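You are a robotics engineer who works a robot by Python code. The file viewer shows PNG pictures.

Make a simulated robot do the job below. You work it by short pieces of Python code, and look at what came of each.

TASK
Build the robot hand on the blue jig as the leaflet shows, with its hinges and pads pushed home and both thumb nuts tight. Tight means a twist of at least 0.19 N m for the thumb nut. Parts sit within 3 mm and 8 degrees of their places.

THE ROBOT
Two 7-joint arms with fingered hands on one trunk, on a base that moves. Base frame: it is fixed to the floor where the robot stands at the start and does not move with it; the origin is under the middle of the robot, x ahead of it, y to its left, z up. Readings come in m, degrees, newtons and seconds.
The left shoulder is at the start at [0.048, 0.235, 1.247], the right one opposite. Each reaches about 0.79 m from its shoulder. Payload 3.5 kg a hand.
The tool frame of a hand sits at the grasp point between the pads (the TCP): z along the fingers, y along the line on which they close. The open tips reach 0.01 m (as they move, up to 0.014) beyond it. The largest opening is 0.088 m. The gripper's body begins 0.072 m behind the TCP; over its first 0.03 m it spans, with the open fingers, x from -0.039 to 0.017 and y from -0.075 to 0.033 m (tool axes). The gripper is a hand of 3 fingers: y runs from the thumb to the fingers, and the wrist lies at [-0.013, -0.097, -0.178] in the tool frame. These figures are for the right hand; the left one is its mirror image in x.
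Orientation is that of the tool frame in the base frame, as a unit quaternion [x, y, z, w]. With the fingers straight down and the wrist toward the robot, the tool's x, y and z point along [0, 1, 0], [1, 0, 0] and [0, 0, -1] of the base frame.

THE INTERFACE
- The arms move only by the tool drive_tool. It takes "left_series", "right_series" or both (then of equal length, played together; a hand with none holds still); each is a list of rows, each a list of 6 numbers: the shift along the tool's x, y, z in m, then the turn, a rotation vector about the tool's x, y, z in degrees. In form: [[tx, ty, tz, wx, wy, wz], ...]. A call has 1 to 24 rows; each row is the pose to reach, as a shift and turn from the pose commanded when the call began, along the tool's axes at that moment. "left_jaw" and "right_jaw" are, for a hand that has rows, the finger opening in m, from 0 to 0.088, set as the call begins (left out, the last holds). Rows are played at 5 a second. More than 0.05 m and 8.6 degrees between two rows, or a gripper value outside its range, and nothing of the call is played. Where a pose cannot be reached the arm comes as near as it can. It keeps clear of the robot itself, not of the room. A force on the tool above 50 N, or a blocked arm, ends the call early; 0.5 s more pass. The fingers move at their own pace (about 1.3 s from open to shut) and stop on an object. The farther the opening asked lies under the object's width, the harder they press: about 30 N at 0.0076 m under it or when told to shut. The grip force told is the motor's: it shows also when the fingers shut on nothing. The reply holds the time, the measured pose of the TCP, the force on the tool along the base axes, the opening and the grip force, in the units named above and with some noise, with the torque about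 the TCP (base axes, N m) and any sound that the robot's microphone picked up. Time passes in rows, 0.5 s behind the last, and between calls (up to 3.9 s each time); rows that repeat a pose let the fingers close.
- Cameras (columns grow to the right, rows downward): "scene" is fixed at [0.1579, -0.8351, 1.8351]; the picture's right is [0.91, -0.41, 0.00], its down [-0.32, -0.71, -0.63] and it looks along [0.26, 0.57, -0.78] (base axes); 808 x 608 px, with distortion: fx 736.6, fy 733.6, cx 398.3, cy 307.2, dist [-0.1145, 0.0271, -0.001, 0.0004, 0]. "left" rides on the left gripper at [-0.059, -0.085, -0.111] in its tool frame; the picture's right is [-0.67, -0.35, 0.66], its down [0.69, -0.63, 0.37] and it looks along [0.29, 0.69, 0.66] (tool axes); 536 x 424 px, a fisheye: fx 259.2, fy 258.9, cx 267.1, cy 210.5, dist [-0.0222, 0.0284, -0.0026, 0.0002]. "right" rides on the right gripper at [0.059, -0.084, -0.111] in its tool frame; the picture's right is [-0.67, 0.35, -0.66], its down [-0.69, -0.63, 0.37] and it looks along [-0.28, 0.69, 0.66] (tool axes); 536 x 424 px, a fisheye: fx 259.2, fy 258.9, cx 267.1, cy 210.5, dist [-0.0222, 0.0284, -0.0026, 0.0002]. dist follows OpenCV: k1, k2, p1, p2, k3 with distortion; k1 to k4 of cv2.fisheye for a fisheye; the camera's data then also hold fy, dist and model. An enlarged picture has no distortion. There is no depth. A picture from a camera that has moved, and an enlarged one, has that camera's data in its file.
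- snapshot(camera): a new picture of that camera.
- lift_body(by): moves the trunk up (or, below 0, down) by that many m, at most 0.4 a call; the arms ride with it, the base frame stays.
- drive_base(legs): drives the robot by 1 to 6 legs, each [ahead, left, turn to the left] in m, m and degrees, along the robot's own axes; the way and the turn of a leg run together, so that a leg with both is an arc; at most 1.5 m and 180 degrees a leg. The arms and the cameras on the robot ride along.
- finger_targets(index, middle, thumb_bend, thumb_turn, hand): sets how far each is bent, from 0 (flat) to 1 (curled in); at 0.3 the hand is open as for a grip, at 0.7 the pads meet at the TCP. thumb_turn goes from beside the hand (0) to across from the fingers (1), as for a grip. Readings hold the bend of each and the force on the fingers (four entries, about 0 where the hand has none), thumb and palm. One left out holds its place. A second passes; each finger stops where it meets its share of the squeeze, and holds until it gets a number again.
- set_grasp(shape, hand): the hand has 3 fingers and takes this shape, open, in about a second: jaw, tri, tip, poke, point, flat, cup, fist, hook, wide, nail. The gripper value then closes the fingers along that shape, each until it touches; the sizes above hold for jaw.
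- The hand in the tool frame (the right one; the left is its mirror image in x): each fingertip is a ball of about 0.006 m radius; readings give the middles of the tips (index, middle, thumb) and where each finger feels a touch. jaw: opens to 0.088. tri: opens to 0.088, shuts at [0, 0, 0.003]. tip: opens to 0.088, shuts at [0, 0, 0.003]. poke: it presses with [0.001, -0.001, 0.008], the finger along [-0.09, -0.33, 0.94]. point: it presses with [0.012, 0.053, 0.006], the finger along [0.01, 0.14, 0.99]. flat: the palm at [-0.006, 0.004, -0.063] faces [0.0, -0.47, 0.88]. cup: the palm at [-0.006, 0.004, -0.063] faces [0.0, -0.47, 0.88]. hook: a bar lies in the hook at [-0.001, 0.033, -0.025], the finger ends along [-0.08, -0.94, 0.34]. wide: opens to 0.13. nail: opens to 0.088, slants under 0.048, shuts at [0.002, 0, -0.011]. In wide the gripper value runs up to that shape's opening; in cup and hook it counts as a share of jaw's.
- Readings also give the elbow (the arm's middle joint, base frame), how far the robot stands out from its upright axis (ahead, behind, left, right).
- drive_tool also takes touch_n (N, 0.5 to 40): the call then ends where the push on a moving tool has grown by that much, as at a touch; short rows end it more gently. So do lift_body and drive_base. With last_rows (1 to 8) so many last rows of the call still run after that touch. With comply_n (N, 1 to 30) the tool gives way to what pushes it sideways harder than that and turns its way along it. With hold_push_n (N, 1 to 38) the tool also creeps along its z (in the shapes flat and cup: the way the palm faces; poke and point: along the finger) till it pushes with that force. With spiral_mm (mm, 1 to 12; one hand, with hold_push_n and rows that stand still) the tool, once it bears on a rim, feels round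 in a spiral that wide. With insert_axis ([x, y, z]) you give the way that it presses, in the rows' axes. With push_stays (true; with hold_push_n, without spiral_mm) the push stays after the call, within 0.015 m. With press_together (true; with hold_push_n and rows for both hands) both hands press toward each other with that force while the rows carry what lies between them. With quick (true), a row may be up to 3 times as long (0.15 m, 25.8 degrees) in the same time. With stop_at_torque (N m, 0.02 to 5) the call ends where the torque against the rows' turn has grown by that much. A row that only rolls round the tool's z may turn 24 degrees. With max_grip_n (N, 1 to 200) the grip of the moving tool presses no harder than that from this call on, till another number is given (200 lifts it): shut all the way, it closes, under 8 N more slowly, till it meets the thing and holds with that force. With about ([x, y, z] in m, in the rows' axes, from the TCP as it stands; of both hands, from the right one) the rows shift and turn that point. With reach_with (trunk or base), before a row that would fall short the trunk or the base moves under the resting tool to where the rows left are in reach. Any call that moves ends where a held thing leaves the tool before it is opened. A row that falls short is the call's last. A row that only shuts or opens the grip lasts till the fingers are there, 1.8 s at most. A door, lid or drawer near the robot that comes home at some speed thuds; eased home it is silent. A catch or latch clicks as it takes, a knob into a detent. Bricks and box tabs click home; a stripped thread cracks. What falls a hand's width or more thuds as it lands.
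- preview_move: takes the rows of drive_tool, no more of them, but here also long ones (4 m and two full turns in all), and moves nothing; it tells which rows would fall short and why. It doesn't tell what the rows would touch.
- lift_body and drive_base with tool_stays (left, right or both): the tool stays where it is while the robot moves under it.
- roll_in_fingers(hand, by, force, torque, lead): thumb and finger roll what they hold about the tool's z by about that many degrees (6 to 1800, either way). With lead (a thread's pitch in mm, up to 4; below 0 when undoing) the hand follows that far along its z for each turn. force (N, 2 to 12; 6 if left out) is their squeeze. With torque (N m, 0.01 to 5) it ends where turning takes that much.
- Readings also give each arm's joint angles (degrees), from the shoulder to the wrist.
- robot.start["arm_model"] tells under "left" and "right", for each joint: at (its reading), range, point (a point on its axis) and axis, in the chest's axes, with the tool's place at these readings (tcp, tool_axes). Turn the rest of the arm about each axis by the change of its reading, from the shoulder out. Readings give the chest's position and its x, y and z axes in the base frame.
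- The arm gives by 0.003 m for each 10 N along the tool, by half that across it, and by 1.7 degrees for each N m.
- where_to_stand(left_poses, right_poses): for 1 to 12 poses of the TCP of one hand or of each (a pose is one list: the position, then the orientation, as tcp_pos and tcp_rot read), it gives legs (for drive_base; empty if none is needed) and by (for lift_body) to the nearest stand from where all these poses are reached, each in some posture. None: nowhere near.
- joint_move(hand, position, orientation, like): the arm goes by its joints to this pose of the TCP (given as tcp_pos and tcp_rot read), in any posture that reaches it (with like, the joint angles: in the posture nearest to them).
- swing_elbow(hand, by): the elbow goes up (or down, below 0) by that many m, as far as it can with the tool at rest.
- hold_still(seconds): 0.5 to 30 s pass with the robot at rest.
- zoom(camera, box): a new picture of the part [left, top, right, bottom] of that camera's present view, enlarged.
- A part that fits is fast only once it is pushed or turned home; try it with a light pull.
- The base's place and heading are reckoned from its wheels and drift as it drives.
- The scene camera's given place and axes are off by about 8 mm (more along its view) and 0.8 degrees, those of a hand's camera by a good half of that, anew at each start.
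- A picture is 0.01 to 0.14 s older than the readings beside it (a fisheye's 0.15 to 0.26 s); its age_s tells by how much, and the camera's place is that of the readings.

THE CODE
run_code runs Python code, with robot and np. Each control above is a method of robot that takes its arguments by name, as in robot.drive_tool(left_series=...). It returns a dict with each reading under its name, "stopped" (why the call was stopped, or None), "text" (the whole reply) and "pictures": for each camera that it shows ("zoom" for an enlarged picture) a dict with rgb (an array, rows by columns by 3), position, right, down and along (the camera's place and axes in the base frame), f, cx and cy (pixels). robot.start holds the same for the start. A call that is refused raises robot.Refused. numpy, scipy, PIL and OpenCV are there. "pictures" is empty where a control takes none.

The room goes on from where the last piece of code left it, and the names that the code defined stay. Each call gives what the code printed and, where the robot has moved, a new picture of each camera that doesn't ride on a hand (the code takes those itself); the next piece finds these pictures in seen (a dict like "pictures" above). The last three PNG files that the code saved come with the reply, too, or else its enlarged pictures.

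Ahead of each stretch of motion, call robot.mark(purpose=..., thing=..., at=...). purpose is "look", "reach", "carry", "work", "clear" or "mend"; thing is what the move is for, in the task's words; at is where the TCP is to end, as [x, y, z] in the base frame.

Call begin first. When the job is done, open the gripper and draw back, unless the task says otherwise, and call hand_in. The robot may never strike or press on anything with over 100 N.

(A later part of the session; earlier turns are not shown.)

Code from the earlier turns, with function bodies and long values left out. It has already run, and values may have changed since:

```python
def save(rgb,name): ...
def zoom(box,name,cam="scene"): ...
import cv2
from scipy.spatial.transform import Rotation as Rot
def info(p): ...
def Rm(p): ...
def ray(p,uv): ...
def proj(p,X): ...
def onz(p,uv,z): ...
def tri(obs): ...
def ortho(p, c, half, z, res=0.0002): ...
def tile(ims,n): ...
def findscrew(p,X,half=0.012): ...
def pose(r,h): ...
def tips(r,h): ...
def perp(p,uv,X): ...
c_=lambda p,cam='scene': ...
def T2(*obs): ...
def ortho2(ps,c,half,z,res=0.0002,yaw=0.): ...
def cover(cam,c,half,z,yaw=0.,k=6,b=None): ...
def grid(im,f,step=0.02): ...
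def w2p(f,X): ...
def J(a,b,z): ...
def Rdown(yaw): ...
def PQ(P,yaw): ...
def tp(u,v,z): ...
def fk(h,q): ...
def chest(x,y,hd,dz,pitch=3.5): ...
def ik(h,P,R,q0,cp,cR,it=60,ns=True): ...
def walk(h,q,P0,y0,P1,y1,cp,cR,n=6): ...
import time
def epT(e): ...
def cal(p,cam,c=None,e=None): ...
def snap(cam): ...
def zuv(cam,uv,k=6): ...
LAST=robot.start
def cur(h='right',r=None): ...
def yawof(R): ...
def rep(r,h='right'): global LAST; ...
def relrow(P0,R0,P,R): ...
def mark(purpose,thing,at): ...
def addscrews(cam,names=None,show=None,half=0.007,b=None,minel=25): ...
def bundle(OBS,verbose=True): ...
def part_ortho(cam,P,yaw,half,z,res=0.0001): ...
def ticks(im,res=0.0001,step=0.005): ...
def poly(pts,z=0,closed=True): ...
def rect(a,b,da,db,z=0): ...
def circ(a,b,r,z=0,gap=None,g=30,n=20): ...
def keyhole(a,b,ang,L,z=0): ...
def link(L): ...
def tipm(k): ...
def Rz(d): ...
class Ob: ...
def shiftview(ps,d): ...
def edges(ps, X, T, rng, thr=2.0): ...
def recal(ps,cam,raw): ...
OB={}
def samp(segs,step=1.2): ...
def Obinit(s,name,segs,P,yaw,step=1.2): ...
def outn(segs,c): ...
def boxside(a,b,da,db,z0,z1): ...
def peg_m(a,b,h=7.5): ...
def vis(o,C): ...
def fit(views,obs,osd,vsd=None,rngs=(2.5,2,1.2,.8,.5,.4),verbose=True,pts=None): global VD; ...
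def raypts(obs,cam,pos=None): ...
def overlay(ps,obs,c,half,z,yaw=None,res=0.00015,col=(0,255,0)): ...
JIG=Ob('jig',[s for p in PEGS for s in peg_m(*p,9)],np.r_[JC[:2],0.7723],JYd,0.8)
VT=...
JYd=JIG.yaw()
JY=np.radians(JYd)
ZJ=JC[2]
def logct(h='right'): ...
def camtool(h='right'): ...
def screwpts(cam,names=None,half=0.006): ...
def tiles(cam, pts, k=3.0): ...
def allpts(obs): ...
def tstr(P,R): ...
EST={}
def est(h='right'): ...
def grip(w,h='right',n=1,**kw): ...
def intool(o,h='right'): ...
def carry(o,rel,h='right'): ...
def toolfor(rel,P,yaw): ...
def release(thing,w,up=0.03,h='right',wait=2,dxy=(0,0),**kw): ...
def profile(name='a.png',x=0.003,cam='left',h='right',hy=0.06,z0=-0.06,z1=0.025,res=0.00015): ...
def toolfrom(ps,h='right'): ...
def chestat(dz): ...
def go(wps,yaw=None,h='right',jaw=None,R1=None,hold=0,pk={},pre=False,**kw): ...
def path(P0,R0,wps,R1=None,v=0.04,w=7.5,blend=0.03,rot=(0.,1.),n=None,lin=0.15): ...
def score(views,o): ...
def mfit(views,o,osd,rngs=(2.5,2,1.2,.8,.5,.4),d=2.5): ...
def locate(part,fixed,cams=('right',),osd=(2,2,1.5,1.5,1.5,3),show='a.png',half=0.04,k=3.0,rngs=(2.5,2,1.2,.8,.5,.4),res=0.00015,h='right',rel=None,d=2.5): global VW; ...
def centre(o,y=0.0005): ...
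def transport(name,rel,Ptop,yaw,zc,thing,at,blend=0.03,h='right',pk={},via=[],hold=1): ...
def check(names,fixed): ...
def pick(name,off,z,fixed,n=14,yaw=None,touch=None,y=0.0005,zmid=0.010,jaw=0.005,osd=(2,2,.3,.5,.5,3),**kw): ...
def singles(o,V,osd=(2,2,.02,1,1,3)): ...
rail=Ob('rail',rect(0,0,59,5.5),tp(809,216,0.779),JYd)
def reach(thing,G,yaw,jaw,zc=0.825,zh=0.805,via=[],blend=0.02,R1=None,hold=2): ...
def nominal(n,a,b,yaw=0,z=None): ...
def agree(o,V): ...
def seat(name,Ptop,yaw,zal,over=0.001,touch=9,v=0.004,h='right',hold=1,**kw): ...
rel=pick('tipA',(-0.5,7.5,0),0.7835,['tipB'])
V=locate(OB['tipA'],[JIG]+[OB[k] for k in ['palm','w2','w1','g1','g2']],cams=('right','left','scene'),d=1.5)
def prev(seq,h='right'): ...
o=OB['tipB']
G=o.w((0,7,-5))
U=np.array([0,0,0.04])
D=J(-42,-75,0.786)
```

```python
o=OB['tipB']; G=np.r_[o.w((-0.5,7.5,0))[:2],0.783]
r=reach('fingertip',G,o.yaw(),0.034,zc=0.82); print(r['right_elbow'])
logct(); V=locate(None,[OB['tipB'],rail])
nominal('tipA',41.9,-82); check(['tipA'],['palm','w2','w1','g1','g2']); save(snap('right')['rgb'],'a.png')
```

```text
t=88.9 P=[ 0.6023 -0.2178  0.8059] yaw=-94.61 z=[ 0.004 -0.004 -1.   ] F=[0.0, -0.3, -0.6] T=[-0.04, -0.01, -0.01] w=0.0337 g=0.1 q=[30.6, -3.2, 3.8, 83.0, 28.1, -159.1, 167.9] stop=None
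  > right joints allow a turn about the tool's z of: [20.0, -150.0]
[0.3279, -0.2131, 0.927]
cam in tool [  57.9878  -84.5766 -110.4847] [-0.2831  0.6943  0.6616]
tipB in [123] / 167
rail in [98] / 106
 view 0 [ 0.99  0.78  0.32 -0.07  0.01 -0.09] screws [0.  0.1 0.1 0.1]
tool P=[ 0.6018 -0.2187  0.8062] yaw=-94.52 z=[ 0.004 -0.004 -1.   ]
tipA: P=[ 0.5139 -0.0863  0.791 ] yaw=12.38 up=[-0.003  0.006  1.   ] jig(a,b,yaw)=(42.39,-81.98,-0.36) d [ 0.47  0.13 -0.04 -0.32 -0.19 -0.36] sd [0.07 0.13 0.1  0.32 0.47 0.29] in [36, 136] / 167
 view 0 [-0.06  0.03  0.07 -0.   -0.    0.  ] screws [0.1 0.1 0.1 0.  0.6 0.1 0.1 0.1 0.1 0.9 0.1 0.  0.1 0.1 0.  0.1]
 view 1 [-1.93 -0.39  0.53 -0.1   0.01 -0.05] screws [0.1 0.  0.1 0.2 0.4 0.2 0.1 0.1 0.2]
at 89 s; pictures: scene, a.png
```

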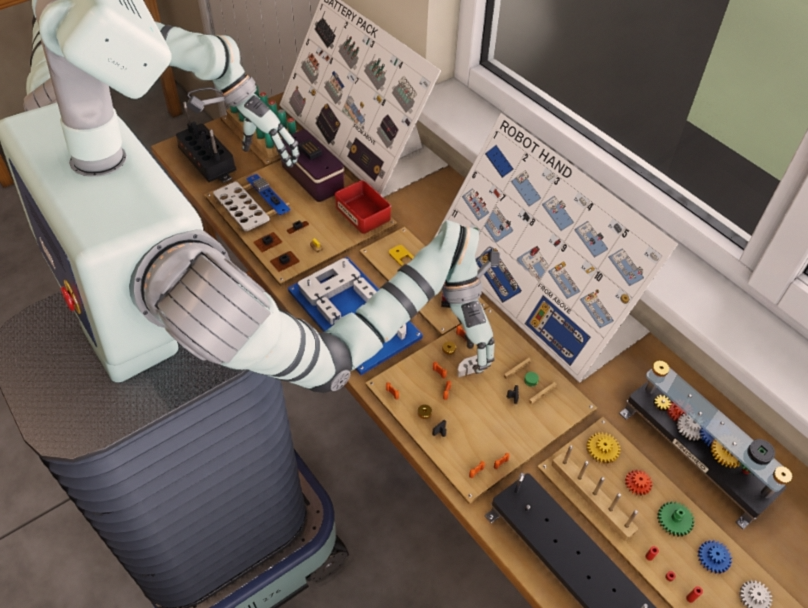

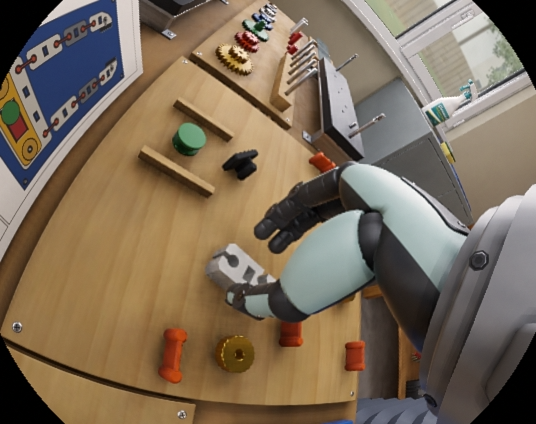

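```python
OB['rail']=rail
rel=pick('tipB',(0,7.5,0),0.7835,['rail'])
assert LAST['right_grip_force']>10 and 0.015<LAST['right_width']<0.023
r=transport('tipB',rel,J(-42,-82,0.809),JYd,0.823,'fingertip',J(-42,-74,ZJ+0.013),blend=0.02,hold=2)
o=OB['tipB']; V=locate(o,[JIG]+[OB[k] for k in ['palm','w2','w1','g1','g2','tipA']],cams=('right','left','scene'),rel=rel); print(intool(o)); agree(o,V)
```

```text
t=90.0 P=[ 0.6018 -0.2172  0.7833] yaw=-95.07 z=[-0.006 -0.002 -1.   ] F=[-0.2, 0.5, 0.2] T=[-0.01, -0.01, -0.01] w=0.0337 g=0.0 q=[30.1, -1.7, 2.0, 79.2, 27.5, -154.3, 167.8] stop=None
  > right joints allow a turn about the tool's z of: [20.0, -140.0]
t=91.3 P=[ 0.6017 -0.2173  0.7835] yaw=-94.95 z=[-0.006  0.    -1.   ] F=[-0.2, 0.2, -0.5] T=[0.01, -0.02, 0.02] w=0.019 g=13.5 q=[30.1, -1.7, 2.0, 79.3, 27.6, -154.3, 167.8] stop=None
  > right joints allow a turn about the tool's z of: [20.0, -140.0]
  tips [[0.0037, 0.0147, 0.0025], [-0.0082, 0.015, 0.0022], [-0.0002, -0.0151, 0.0017]] ff [7.2, 4.5, 0.0, 0.1, 11.8, 0.0]
  touch [[0.0053, 0.0106, 0.0024], [-0.0088, 0.0116, 0.003], [0.0001, -0.0107, 0.0017]]
rail in [98] / 106
 view 0 [ 0.62  0.02  1.05  0.06 -0.08 -0.08] screws [0.  0.1 0.2 0. ]
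tool P=[ 0.6008 -0.2183  0.7839] yaw=-95.00 z=[-0.005 -0.    -1.   ]
tipB: P=[ 0.5937 -0.2181  0.7879] yaw=-95.62 up=[ 0.003 -0.004  1.   ] jig(a,b,yaw)=(91.14,-228.06,-108.36) d [ 0.01  0.01  0.02  0.1   0.08 -0.09] sd [0.2  0.23 0.28 0.42 0.44 0.52] in [98] / 167
[-7.0948  0.3778 -4.0163] 0.6256347579657842
Traceback (most recent call last):
  File "code59", line 5, in <module>
    r=transport('tipB',rel,J(-42,-82,0.809),JYd,0.823,'fingertip',J(-42,-74,ZJ+0.013),blend=0.02,hold=2)
  File "code46", line 29, in transport
    r=go([np.r_[P0[:2],zc]]+via+[np.r_[Pt[:2],zc],Pt],R1=Rt,h=h,hold=hold,pk=dict(dict(rot=(0.2,0.85),blend=blend),**pk)); carry(OB[name],rel,h); return r
  File "code40", line 9, in go
    t=robot.preview_move(**{h+'_series':rows})['text']
      ~~~~~~~~~~~~~~~~~~^^^^^^^^^^^^^^^^^^^^^^
Refused: the rows must be a list of 1 to 24 entries
at 91 s; pictures: scene, b.png
```

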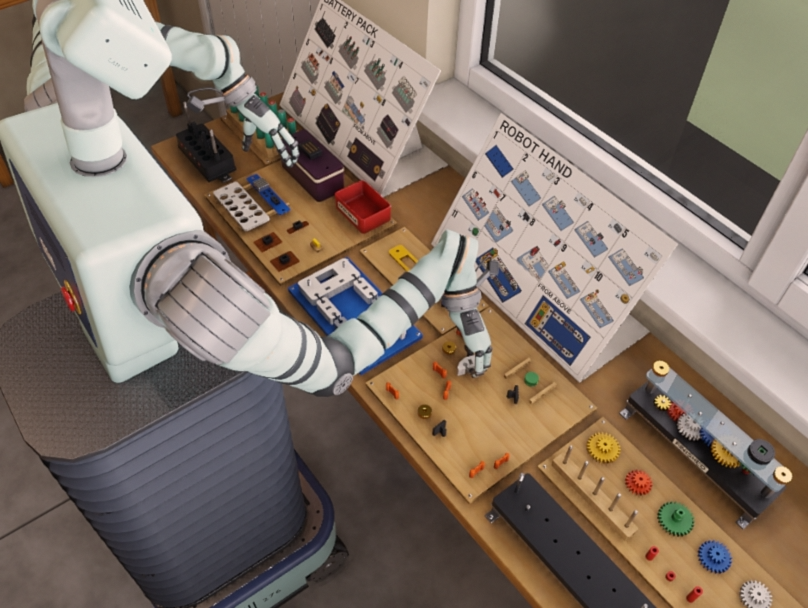

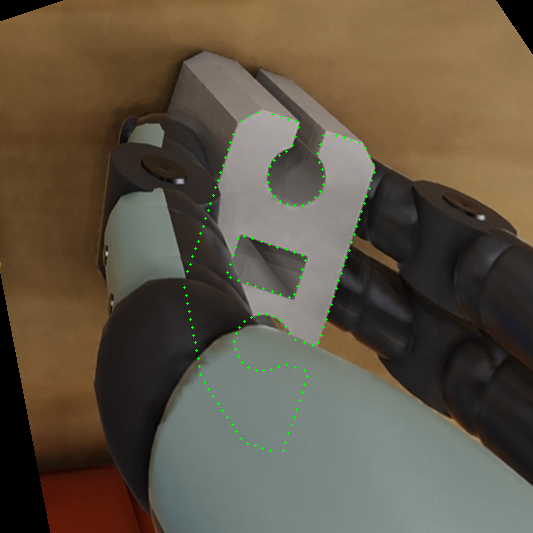

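```python
r=transport('tipB',rel,J(-42,-82,0.809),JYd,0.823,'fingertip',J(-42,-74,ZJ+0.013),blend=0.02,hold=2,pk=dict(w=8.2,rot=(0.17,0.85)))
o=OB['tipB']; V=locate(o,[JIG]+[OB[k] for k in ['palm','w2','w1','g1','g2','tipA']],cams=('right','left','scene'),rel=rel); print(intool(o)); agree(o,V)
```

```text
t=95.8 P=[ 0.4295 -0.0981  0.8031] yaw=13.41 z=[ 0.    -0.003 -1.   ] F=[0.1, -0.2, 0.2] T=[0.04, 0.01, -0.04] w=0.0187 g=14.5 q=[17.7, 38.9, -58.1, 131.8, 29.7, -107.9, 104.1] stop=None
  > right joints allow a turn about the tool's z of: [60.0, -90.0]
jig in [58, 38, 45] / 1056
palm in [425, 424, 298] / 431
w2 in [177, 157, 23] / 180
w1 in [176, 174, 165] / 180
g1 in [160, 138, 33] / 160
g2 in [156, 151, 152] / 160
tipA in [90, 134, 155] / 167
 view 0 [ 1.01  1.38  0.52 -0.03 -0.01 -0.11] screws [1.4 0.2 0.1 0.1 0.1 0.1 2.5 1.7 0.1]
 view 1 [-1.7  -0.27  0.66 -0.1   0.05 -0.06] screws [0.1 0.  0.  0.6 0.4 0.2 0.1 0.1]
 view 2 [-0.   -0.02  0.06  0.    0.   -0.  ] screws [0.  0.2 0.1 0.  0.7 0.1 3.8 0.1 0.1 0.1 0.1 0.  0.1 0.1 0.1 0. ]
tool P=[ 0.43   -0.0984  0.8041] yaw=13.32 z=[ 0.002 -0.001 -1.   ]
tipB: P=[ 0.4307 -0.1052  0.8091] yaw=10.82 up=[0.022 0.014 1.   ] jig(a,b,yaw)=(-42.90,-82.03,-1.92) d [ 0.    0.    0.01 -0.04  0.16 -0.01] sd [0.04 0.05 0.06 0.21 0.38 0.18] in [103, 153, 142] / 167
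(array([-0.0068, -0.0008, -0.005 ]), array([[-0.0436,  0.999 ,  0.0068],
       [ 0.9987,  0.0434,  0.0271],
       [ 0.0268,  0.008 , -0.9996]]))
per view da,db,score [[0.01, -0.05, 100.42], [-0.04, 0.1, 149.0], [0.01, 0.02, 134.72]]
at 96 s; pictures: scene, a.png
```

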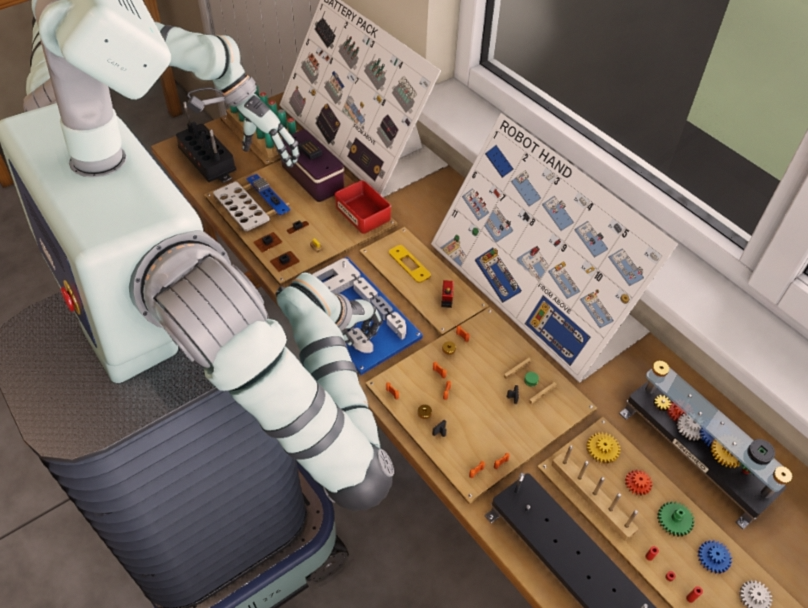

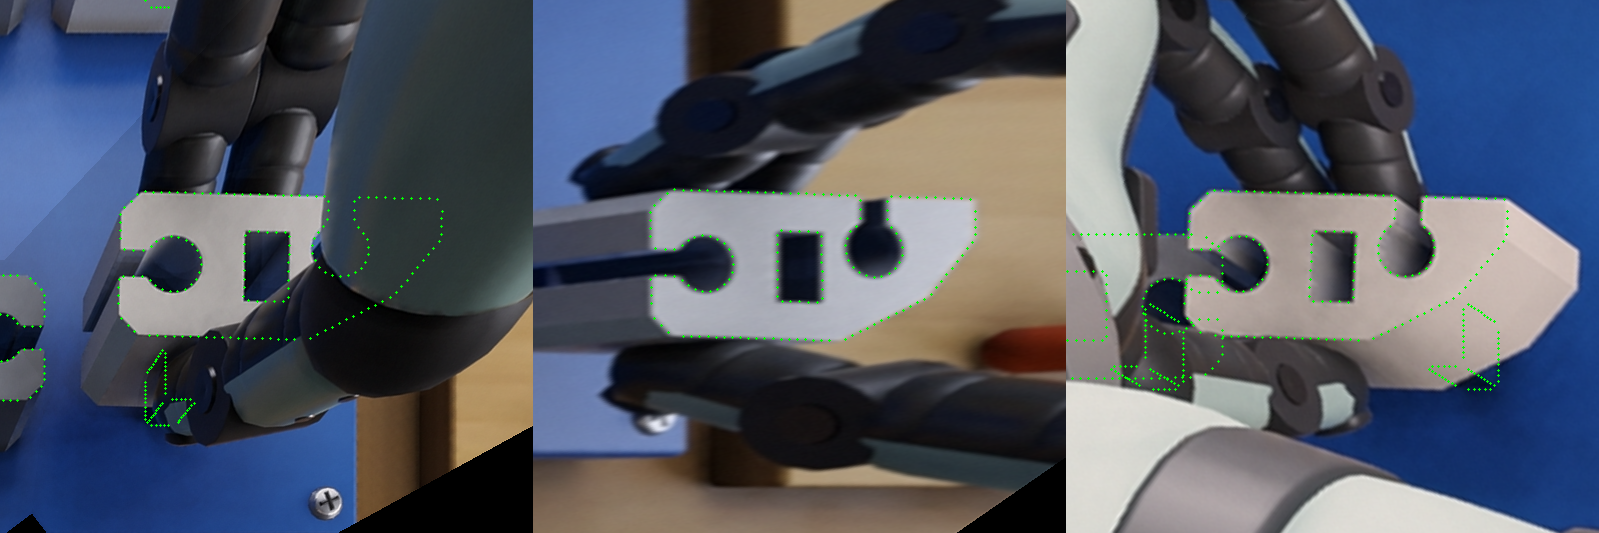

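```python
r=seat('tipB',J(-41.8,-82,ZJ+0.018),JYd,0.8045)
nominal('tipB',-41.8,-82); V=locate(OB['tipB'],[JIG]+[OB[k] for k in ['palm','w2','w1','g1','g2','tipA']],cams=('right','left','scene'),d=1.5)
assert abs(OB['tipB'].P[2]-ZJ-0.018)<0.0025
r=release('fingertip',0.032,0.022)
from scipy.spatial import ConvexHull
def rings(a,b,prof,n=24):
    t=np.arange(n)*2*np.pi/n; return np.vstack([np.c_[a+r*np.cos(t),b+r*np.sin(t),np.full(n,z)] for z,r in prof])
def slab(prof): return np.array([(a,b,z) for z,a0,a1,b0,b1 in prof for a in (a0,a1) for b in (b0,b1)],float)
class Hull(Ob):
    def __init__(s,name,pieces,P,yaw,segs=None,step=0.8):
        s.name=name; s.pieces=pieces; s.P=np.array(P,float); s.R=Rz(yaw); s.step=step; s.segs=segs; s.look(s.P+[0.1,0.1,0.3])
    def look(s,C):
        c=s.R.T@(C-s.P)*1000; d=-c/np.linalg.norm(c); u=np.cross(d,[0.1,0.2,1]); u/=np.linalg.norm(u); v=np.cross(d,u)
        pr=lambda X:np.c_[(X-c)@u,(X-c)@v]/((X-c)@d)[:,None]*np.linalg.norm(c)
        H=[ConvexHull(pr(p)) for p in s.pieces]; Xs=[];Ts=[]
        for i,(p,h) in enumerate(zip(s.pieces,H)):
            A=p[h.vertices]; B=np.roll(A,-1,0); L=np.linalg.norm(pr(B)-pr(A),axis=1); cs=np.r_[0,np.cumsum(L)]
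            t=np.arange(0,cs[-1],s.step); k=np.clip(np.searchsorted(cs,t,side='right')-1,0,len(L)-1); X=A[k]+(B-A)[k]*((t-cs[k])/L[k])[:,None]; T=(B-A)[k]; T/=np.linalg.norm(T,axis=1,keepdims=True)
            q=pr(X); ok=np.ones(len(X),bool)
            for j,g in enumerate(H):
                if j!=i: ok&=(q@g.equations[:,:2].T+g.equations[:,2]).max(1)>0.3
            Xs.append(X[ok]*0.001); Ts.append(T[ok])
        Ns=[np.zeros((sum(len(x) for x in Xs),3))]
        if s.segs: X,T,N=samp(s.segs,s.step); Xs.append(X); Ts.append(T); Ns.append(N)
        s.X=np.vstack(Xs); s.T=np.vstack(Ts); s.N=np.vstack(Ns)
Ob.look=lambda s,C:None
def fit(views,obs,osd,vsd=None,rngs=(2.5,2,1.2,.8,.5,.4),verbose=True,pts=None):
    vsd=vsd or [None]*len(views); u=np.array([.001]*3+[np.pi/180]*3); no=len(obs); nv=len(views)
    sd=np.array([np.array(s if s is not None else [1e-4]*6)*u for s in list(osd)+list(vsd)]).ravel(); x=np.zeros(6*(no+nv))
    for ps in views:
        for p in ps:
            if 'sm' not in p: p['sm']=cv2.GaussianBlur(np.sqrt(p['rgb'].astype(np.float32))*16,(0,0),0.8)
    P0=[o.P.copy() for o in obs]; R0=[o.R.copy() for o in obs]
    for rng in rngs:
      for rpt in range(2):
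        Js=[];rs=[];ws=[];tag=[]
        for vi,ps in enumerate(views):
            if not ps: continue
            d=x[6*(no+vi):6*(no+vi)+6]; V=shiftview(ps,d); C=V[0]['position']; c=6*(no+vi)
            for oi,o in enumerate(obs):
                o.look(C); X=o.P+o.X@o.R.T; N,W=edges(V,X,o.T@o.R.T,rng,getattr(o,'thr',2.0)); k=(W>0)&vis(o,C)
                if not k.any(): continue
                X,N,W=X[k],N[k],W[k]; Jm=np.zeros((len(X),len(x)))
                Jm[:,6*oi:6*oi+3]=N; Jm[:,6*oi+3:6*oi+6]=np.cross(X-o.P,N); Jm[:,c:c+3]=-N; Jm[:,c+3:c+6]=np.cross(N,X-C)
                Js.append(Jm); rs.append(((X-C)*N).sum(1)); ws.append(W); tag+=[(vi,oi)]*len(X)
            for X,dr in (pts[vi] if pts else []):
                dr=Rot.from_rotvec(d[3:]).apply(dr); a=np.cross(dr,[.3,.5,.8]); a/=np.linalg.norm(a); N=np.array([a,np.cross(dr,a)])
                Jm=np.zeros((2,len(x))); Jm[:,c:c+3]=-N; Jm[:,c+3:c+6]=np.cross(N,X-C); Js.append(Jm); rs.append(N@(X-C)); ws.append(np.full(2,8.)); tag+=[(vi,-1)]*2
        Jm=np.vstack(Js)*sd; r=np.concatenate(rs); W=np.concatenate(ws); dx=np.zeros(len(x)); tag=np.array(tag)
        for it in range(6):
            e=r+Jm@dx; w=W/(1+(e/np.where(tag[:,1]<0,0.0004*rng+0.0003,0.00025*rng+0.00003))**2)**(1 if it<2 else 2)/0.0004**2
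            H=Jm.T@(Jm*w[:,None])+np.eye(len(x)); dx=-np.linalg.solve(H,Jm.T@(w*r)+x/sd)
        x+=dx*sd
        for oi,o in enumerate(obs): o.P=P0[oi]+x[6*oi:6*oi+3]; o.R=Rot.from_rotvec(x[6*oi+3:6*oi+6]).as_matrix()@R0[oi]
    e=r+Jm@dx; ps_=np.sqrt(np.diag(np.linalg.inv(H)))*sd
    if verbose:
        for oi,o in enumerate(obs):
            inl=[int(((tag[:,0]==vi)&(tag[:,1]==oi)&(np.abs(e)<0.0002)).sum()) for vi in range(nv)]
            if osd[oi] is not None: print(o,'sd',(ps_[6*oi:6*oi+6]/u).round(2),'in',inl,'/',len(o.X))
        for vi in range(nv):
            k=(tag[:,0]==vi)&(tag[:,1]<0); n=int(((tag[:,0]==vi)&(tag[:,1]>=0)&(np.abs(e)<0.0002)).sum())
            if vsd[vi] is not None: print(' view',vi,(x[6*(no+vi):6*(no+vi)+6]/u).round(2),'in',n,'screws',int((np.linalg.norm(e[k].reshape(-1,2),axis=1)<0.0004).sum()),'/',k.sum()//2)
    global VD; VD=[x[6*(no+vi):6*(no+vi)+6].copy() for vi in range(nv)]
    return [shiftview(ps,VD[vi]) for vi,ps in enumerate(views)]
def score(views,o):
    s=0
    for ps in views:
        C=ps[0]['position']; o.look(C); X=o.P+o.X@o.R.T; N,W=edges(ps,X,o.T@o.R.T,0.4); s+=(W*vis(o,C)*(np.abs(((X-C)*N).sum(1))<0.0002)).sum()
    return s
_ov=overlay
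def overlay(ps,obs,*a,**k):
    obs=list(obs)
    for o in obs: o.look(ps[0]['position'])
    return _ov(ps,obs,*a,**k)
def hinge_m(r=3.7,c=3,rt=2.3,w=1.5): 
    pf=[(0,rt),(-c,r),(c-20,r),(-20,rt)]
    return [rings(0,11,pf),rings(0,-11,pf),slab([(0,-.6,.6,-10,10),(-c,-w,w,-10,10),(c-20,-w,w,-10,10),(-20,-.6,.6,-10,10)])]
for n,uv,y in [('h1',(98,340),4.5),('h2',(246,679),6.4),('h3',(408,740),-50.5),('h4',(190,1044),4.5),('h5',(1040,803),91),('h6',(991,970),93)]:
    OB[n]=Hull(n,hinge_m(),tp(*uv,0.79),y+JYd)
HN=['h1','h2','h3','h4','h5','h6']
fit(VT,[OB[n] for n in HN],[[2,2,1,.01,.01,4]]*6)
save(tile([overlay(v,[OB[n]],OB[n].P,0.024,0.782,res=0.00016) for v in VT for n in HN],6),'a.png')
```

```text
t=97.4 P=[ 0.4311 -0.0986  0.7847] yaw=15.20 z=[ 0.031  0.017 -0.999] F=[0.0, 0.9, 1.2] T=[-0.01, 0.0, 0.0] w=0.0186 g=13.8 q=[17.8, 40.9, -61.2, 129.1, 23.3, -99.4, 102.7] stop=None
  > right joints allow a turn about the tool's z of: [70.0, -240.0]
planned tool [ 0.4309 -0.0981  0.7859]
jig in [52, 26, 34] / 1056
palm in [422, 419, 368] / 431
w2 in [179, 159, 34] / 180
w1 in [173, 172, 164] / 180
g1 in [157, 142, 13] / 160
g2 in [157, 143, 152] / 160
tipA in [80, 132, 157] / 167
 view 0 [-0.91  0.94  2.09  0.09 -0.02 -0.14] screws [5.  0.3 0.3 0.3 0.1]
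 view 1 [-1.76 -0.52  0.57 -0.09  0.03 -0.05] screws [0.  0.  6.2 0.1 5.1 0.4 0.2 0.1 0.1 3.1]
 view 2 [-0.04  0.    0.05  0.    0.   -0.  ] screws [0.  0.2 0.1 0.  0.6 0.1 0.2 0.1 0.1 0.1 0.1 0.  0.1 0.1 0.1 0.1]
tool P=[ 0.4312 -0.0979  0.7871] yaw=15.11 z=[ 0.029  0.019 -0.999]
tipB: P=[ 0.4318 -0.1052  0.7917] yaw=12.98 up=[-0.009 -0.015  1.   ] jig(a,b,yaw)=(-41.85,-82.36,0.25) d [-0.    0.02  0.02  0.13 -0.23 -0.07] sd [0.05 0.07 0.06 0.25 0.46 0.22] in [70, 132, 143] / 167
t=99.4 P=[ 0.4313 -0.0979  0.8073] yaw=15.28 z=[ 0.03   0.02  -0.999] F=[0.1, 0.5, 0.5] T=[0.04, -0.01, 0.0] w=0.0315 g=0.0 q=[18.5, 40.9, -59.2, 132.8, 27.8, -104.4, 103.2] stop=None
  > right joints allow a turn about the tool's z of: [70.0, -90.0]
h1: P=[ 0.6135 -0.1517  0.7903] yaw=19.66 up=[ 0. -0.  1.] jig(a,b,yaw)=(125.12,-167.74,6.92) sd [0.13 0.1  0.18 0.01 0.01 0.48] in [52, 41, 54] / 102
h2: P=[ 0.5388 -0.206   0.7908] yaw=16.28 up=[0. 0. 1.] jig(a,b,yaw)=(40.28,-204.18,3.54) sd [0.13 0.07 0.22 0.01 0.01 0.49] in [39, 61, 51] / 94
h3: P=[ 0.5331 -0.2487  0.7892] yaw=-37.96 up=[-0. -0.  1.] jig(a,b,yaw)=(25.28,-244.62,-50.69) sd [0.1  0.06 0.22 0.01 0.01 0.38] in [37, 41, 43] / 95
h4: P=[ 0.4468 -0.2119  0.7898] yaw=19.52 up=[0. 0. 1.] jig(a,b,yaw)=(-50.81,-189.68,6.79) sd [0.09 0.1  0.28 0.01 0.01 0.41] in [43, 35, 41] / 87
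h5: P=[ 0.5523 -0.4054  0.7906] yaw=103.97 up=[0. 0. 1.] jig(a,b,yaw)=(9.45,-401.66,91.24) sd [0.08 0.06 0.11 0.01 0.01 0.4 ] in [37, 54, 56] / 104
h6: P=[ 0.5087 -0.4033  0.7897] yaw=104.49 up=[ 0. -0.  1.] jig(a,b,yaw)=(-32.59,-390.03,91.76) sd [0.08 0.07 0.12 0.01 0.01 0.42] in [41, 47, 49] / 101
at 99 s; pictures: scene, a.png
```

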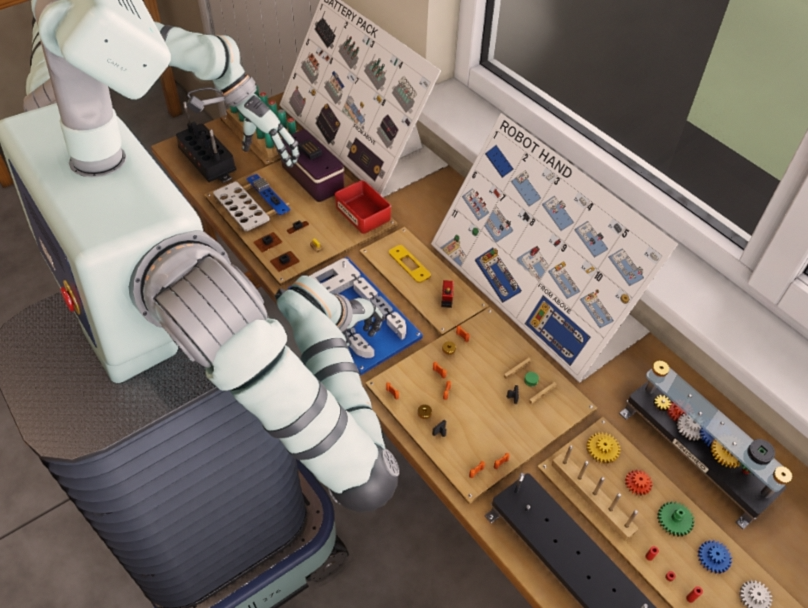

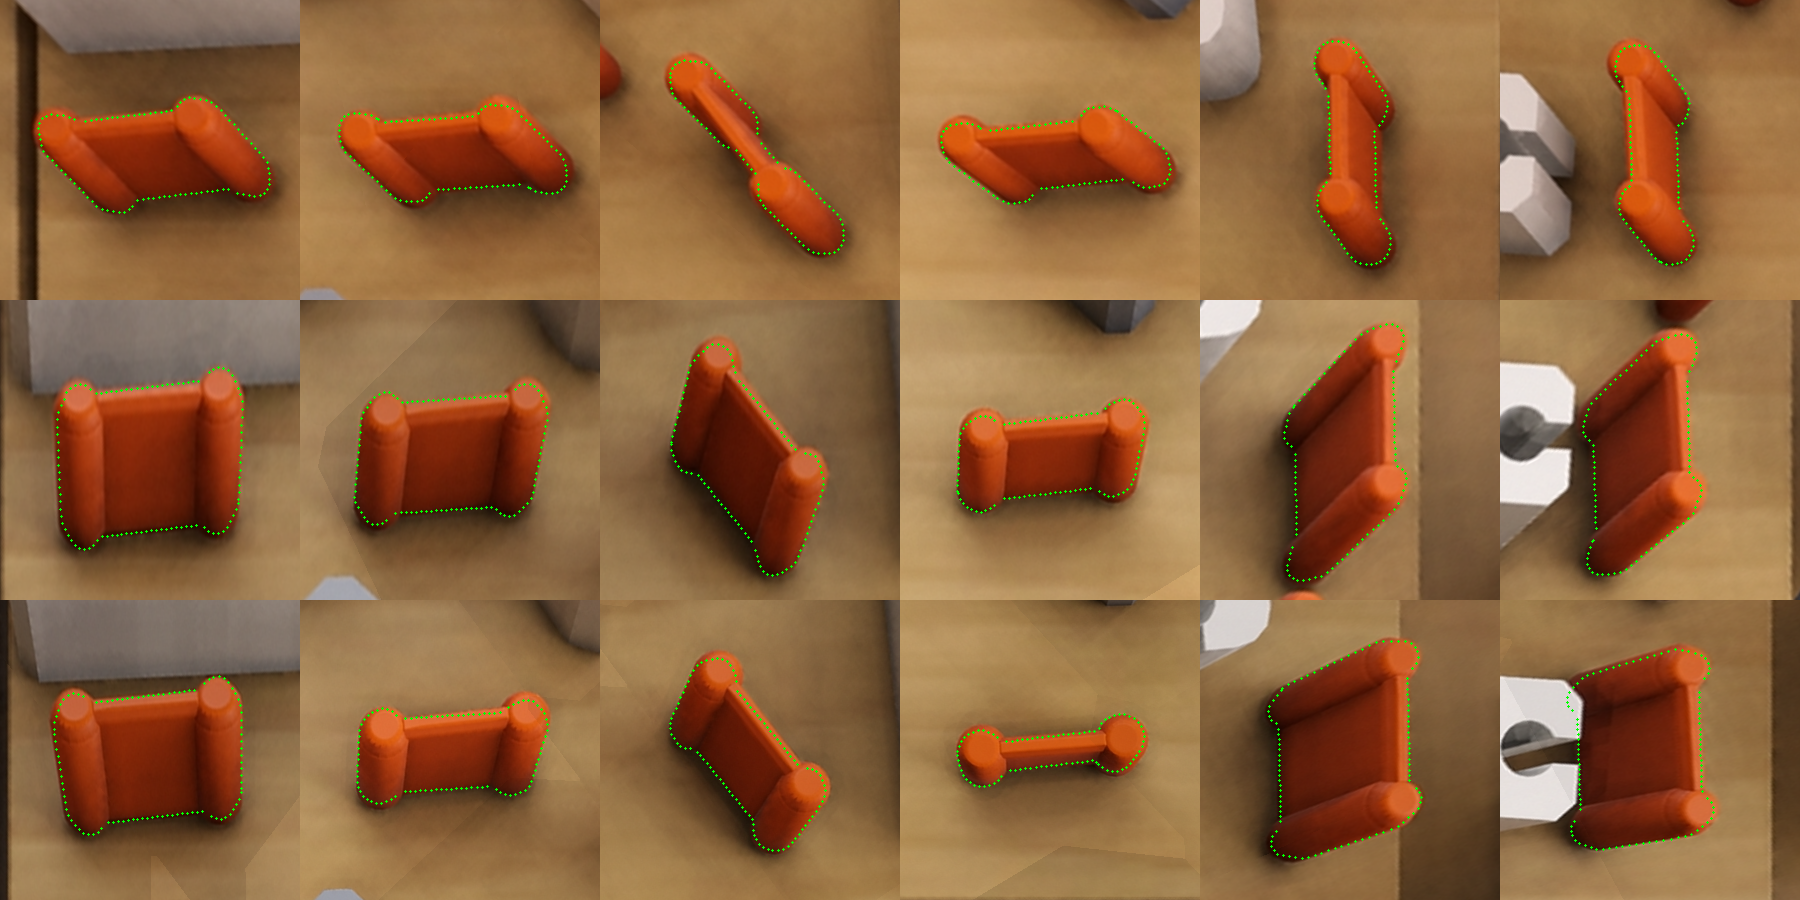

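```python
def hinge_m(r=3.9,c=3,rt=2.8,w=1.6,wt=0.8,H=20,rb=2.8,wb=0.8): 
    pf=[(0,rt),(-c,r),(c-H,r),(-H,rb)]
    return [rings(0,11,pf),rings(0,-11,pf),slab([(0,-wt,wt,-10,10),(-c,-w,w,-10,10),(c-H,-w,w,-10,10),(-H,-wb,wb,-10,10)])]
def tune(names,mk,par,steps,views,osd,iters=3):
    def ev(par):
        s=0; out=[]
        for n in names:
            c=Hull(n,mk(**par),OB[n].P,0); c.R=OB[n].R.copy(); c.thr=getattr(OB[n],'thr',2.0); fit(views,[c],[osd],rngs=(1,.6),verbose=False); out.append(c)
            for ps in views:
                C=ps[0]['position']; c.look(C); X=c.P+c.X@c.R.T; N,W=edges(ps,X,c.T@c.R.T,0.8,c.thr); e=((X-C)*N).sum(1); s+=(W*np.exp(-(e/0.0002)**2)).mean()
        return s/len(names)/len(views),out
    best,out=ev(par)
    for it in range(iters):
        for k,st in steps.items():
            for sg in (1,-1):
                q=dict(par); q[k]=round(par[k]+sg*st/(1+it//2),3); s,o=ev(q)
                if s>best: best,par,out=s,q,o; break
        print(round(best,3),par)
    for c in out: OB[c.name]=c
    return par
t0=time.time()
HP=tune(['h1','h3','h4','h5'],hinge_m,dict(r=3.9,c=3,rt=2.8,w=1.6,wt=0.8,H=20,rb=2.8,wb=0.8),dict(r=.15,c=.7,rt=.3,w=.2,wt=.3,H=.4,rb=.3,wb=.3),VT,[2,2,1,.01,.01,4],4); print(time.time()-t0)
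for n in HN: OB[n]=Hull(n,hinge_m(**HP),OB[n].P,OB[n].yaw())
fit(VT,[OB[n] for n in HN],[[2,2,1,.01,.01,4]]*6)
save(tile([overlay(v,[OB[n]],OB[n].P,0.024,0.782,res=0.00016) for v in VT for n in HN],6),'a.png')
```

```text
0.827 {'r': 3.9, 'c': 2.3, 'rt': 2.8, 'w': 1.8, 'wt': 0.8, 'H': 20.4, 'rb': 2.5, 'wb': 0.5}
0.827 {'r': 3.9, 'c': 2.3, 'rt': 2.8, 'w': 1.8, 'wt': 0.8, 'H': 20.4, 'rb': 2.5, 'wb': 0.5}
0.876 {'r': 3.9, 'c': 1.95, 'rt': 2.8, 'w': 1.7, 'wt': 0.8, 'H': 20.4, 'rb': 2.5, 'wb': 0.5}
0.876 {'r': 3.9, 'c': 1.95, 'rt': 2.8, 'w': 1.7, 'wt': 0.8, 'H': 20.4, 'rb': 2.5, 'wb': 0.5}
9.330728530883789
h1: P=[ 0.6136 -0.1515  0.7901] yaw=17.58 up=[ 0. -0.  1.] jig(a,b,yaw)=(125.29,-167.51,4.84) sd [0.1  0.06 0.12 0.01 0.01 0.3 ] in [101, 106, 106] / 109
h2: P=[ 0.5394 -0.206   0.7901] yaw=18.88 up=[ 0. -0.  1.] jig(a,b,yaw)=(40.83,-204.33,6.15) sd [0.08 0.05 0.14 0.01 0.01 0.27] in [102, 104, 96] / 98
h3: P=[ 0.533  -0.2487  0.7901] yaw=-39.30 up=[ 0. -0.  1.] jig(a,b,yaw)=(25.20,-244.62,-52.03) sd [0.06 0.04 0.11 0.01 0.01 0.22] in [89, 97, 96] / 100
h4: P=[ 0.4468 -0.2121  0.79  ] yaw=16.91 up=[-0. -0.  1.] jig(a,b,yaw)=(-50.81,-189.90,4.18) sd [0.06 0.05 0.15 0.01 0.01 0.24] in [102, 102, 85] / 90
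h5: P=[ 0.5524 -0.4056  0.7901] yaw=103.05 up=[ 0. -0.  1.] jig(a,b,yaw)=(9.57,-401.87,90.32) sd [0.06 0.04 0.07 0.01 0.01 0.26] in [93, 95, 105] / 106
h6: P=[ 0.5089 -0.403   0.79  ] yaw=106.20 up=[ 0. -0.  1.] jig(a,b,yaw)=(-32.35,-389.73,93.46) sd [0.05 0.05 0.08 0.01 0.01 0.28] in [84, 91, 86] / 107
at 99 s; pictures: a.png
```

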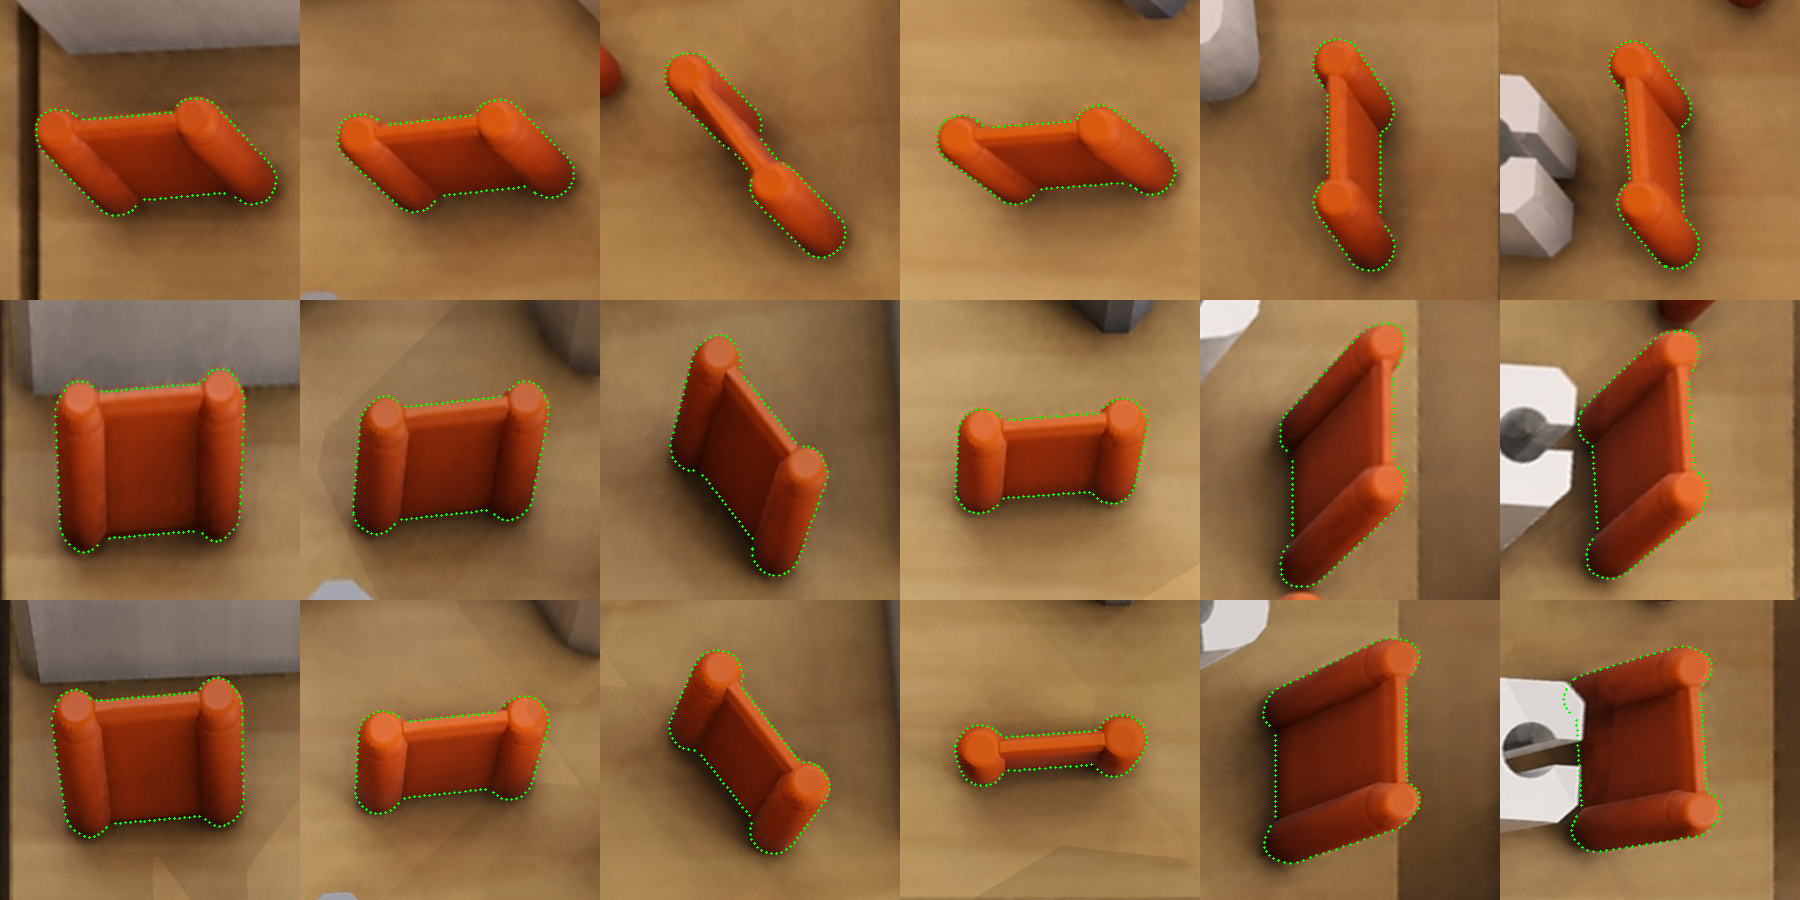

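```python
ims=[]
for P,y in [(tp(690,415,0.79),-38),(tp(655,966,0.79),93)]:
    for v in VT:
        im=ticks(ortho2(v,P,(0.022,0.022),0.790,0.0001,JY+np.radians(y))[0]); ims.append(np.clip(255*(im/255.)**0.55,0,255).astype(np.uint8))
save(tile(ims,3),'a.png')
ims=[]
for P in [tp(140,510,0.784),tp(450,978,0.784),tp(680,205,0.782)]:
    for v in VT: ims.append(ticks(ortho2(v,P,(0.02,0.02),P[2],0.0001,JY)[0]))
save(tile(ims,3),'b.png')
```

```text
at 99 s; pictures: a.png, b.png
```

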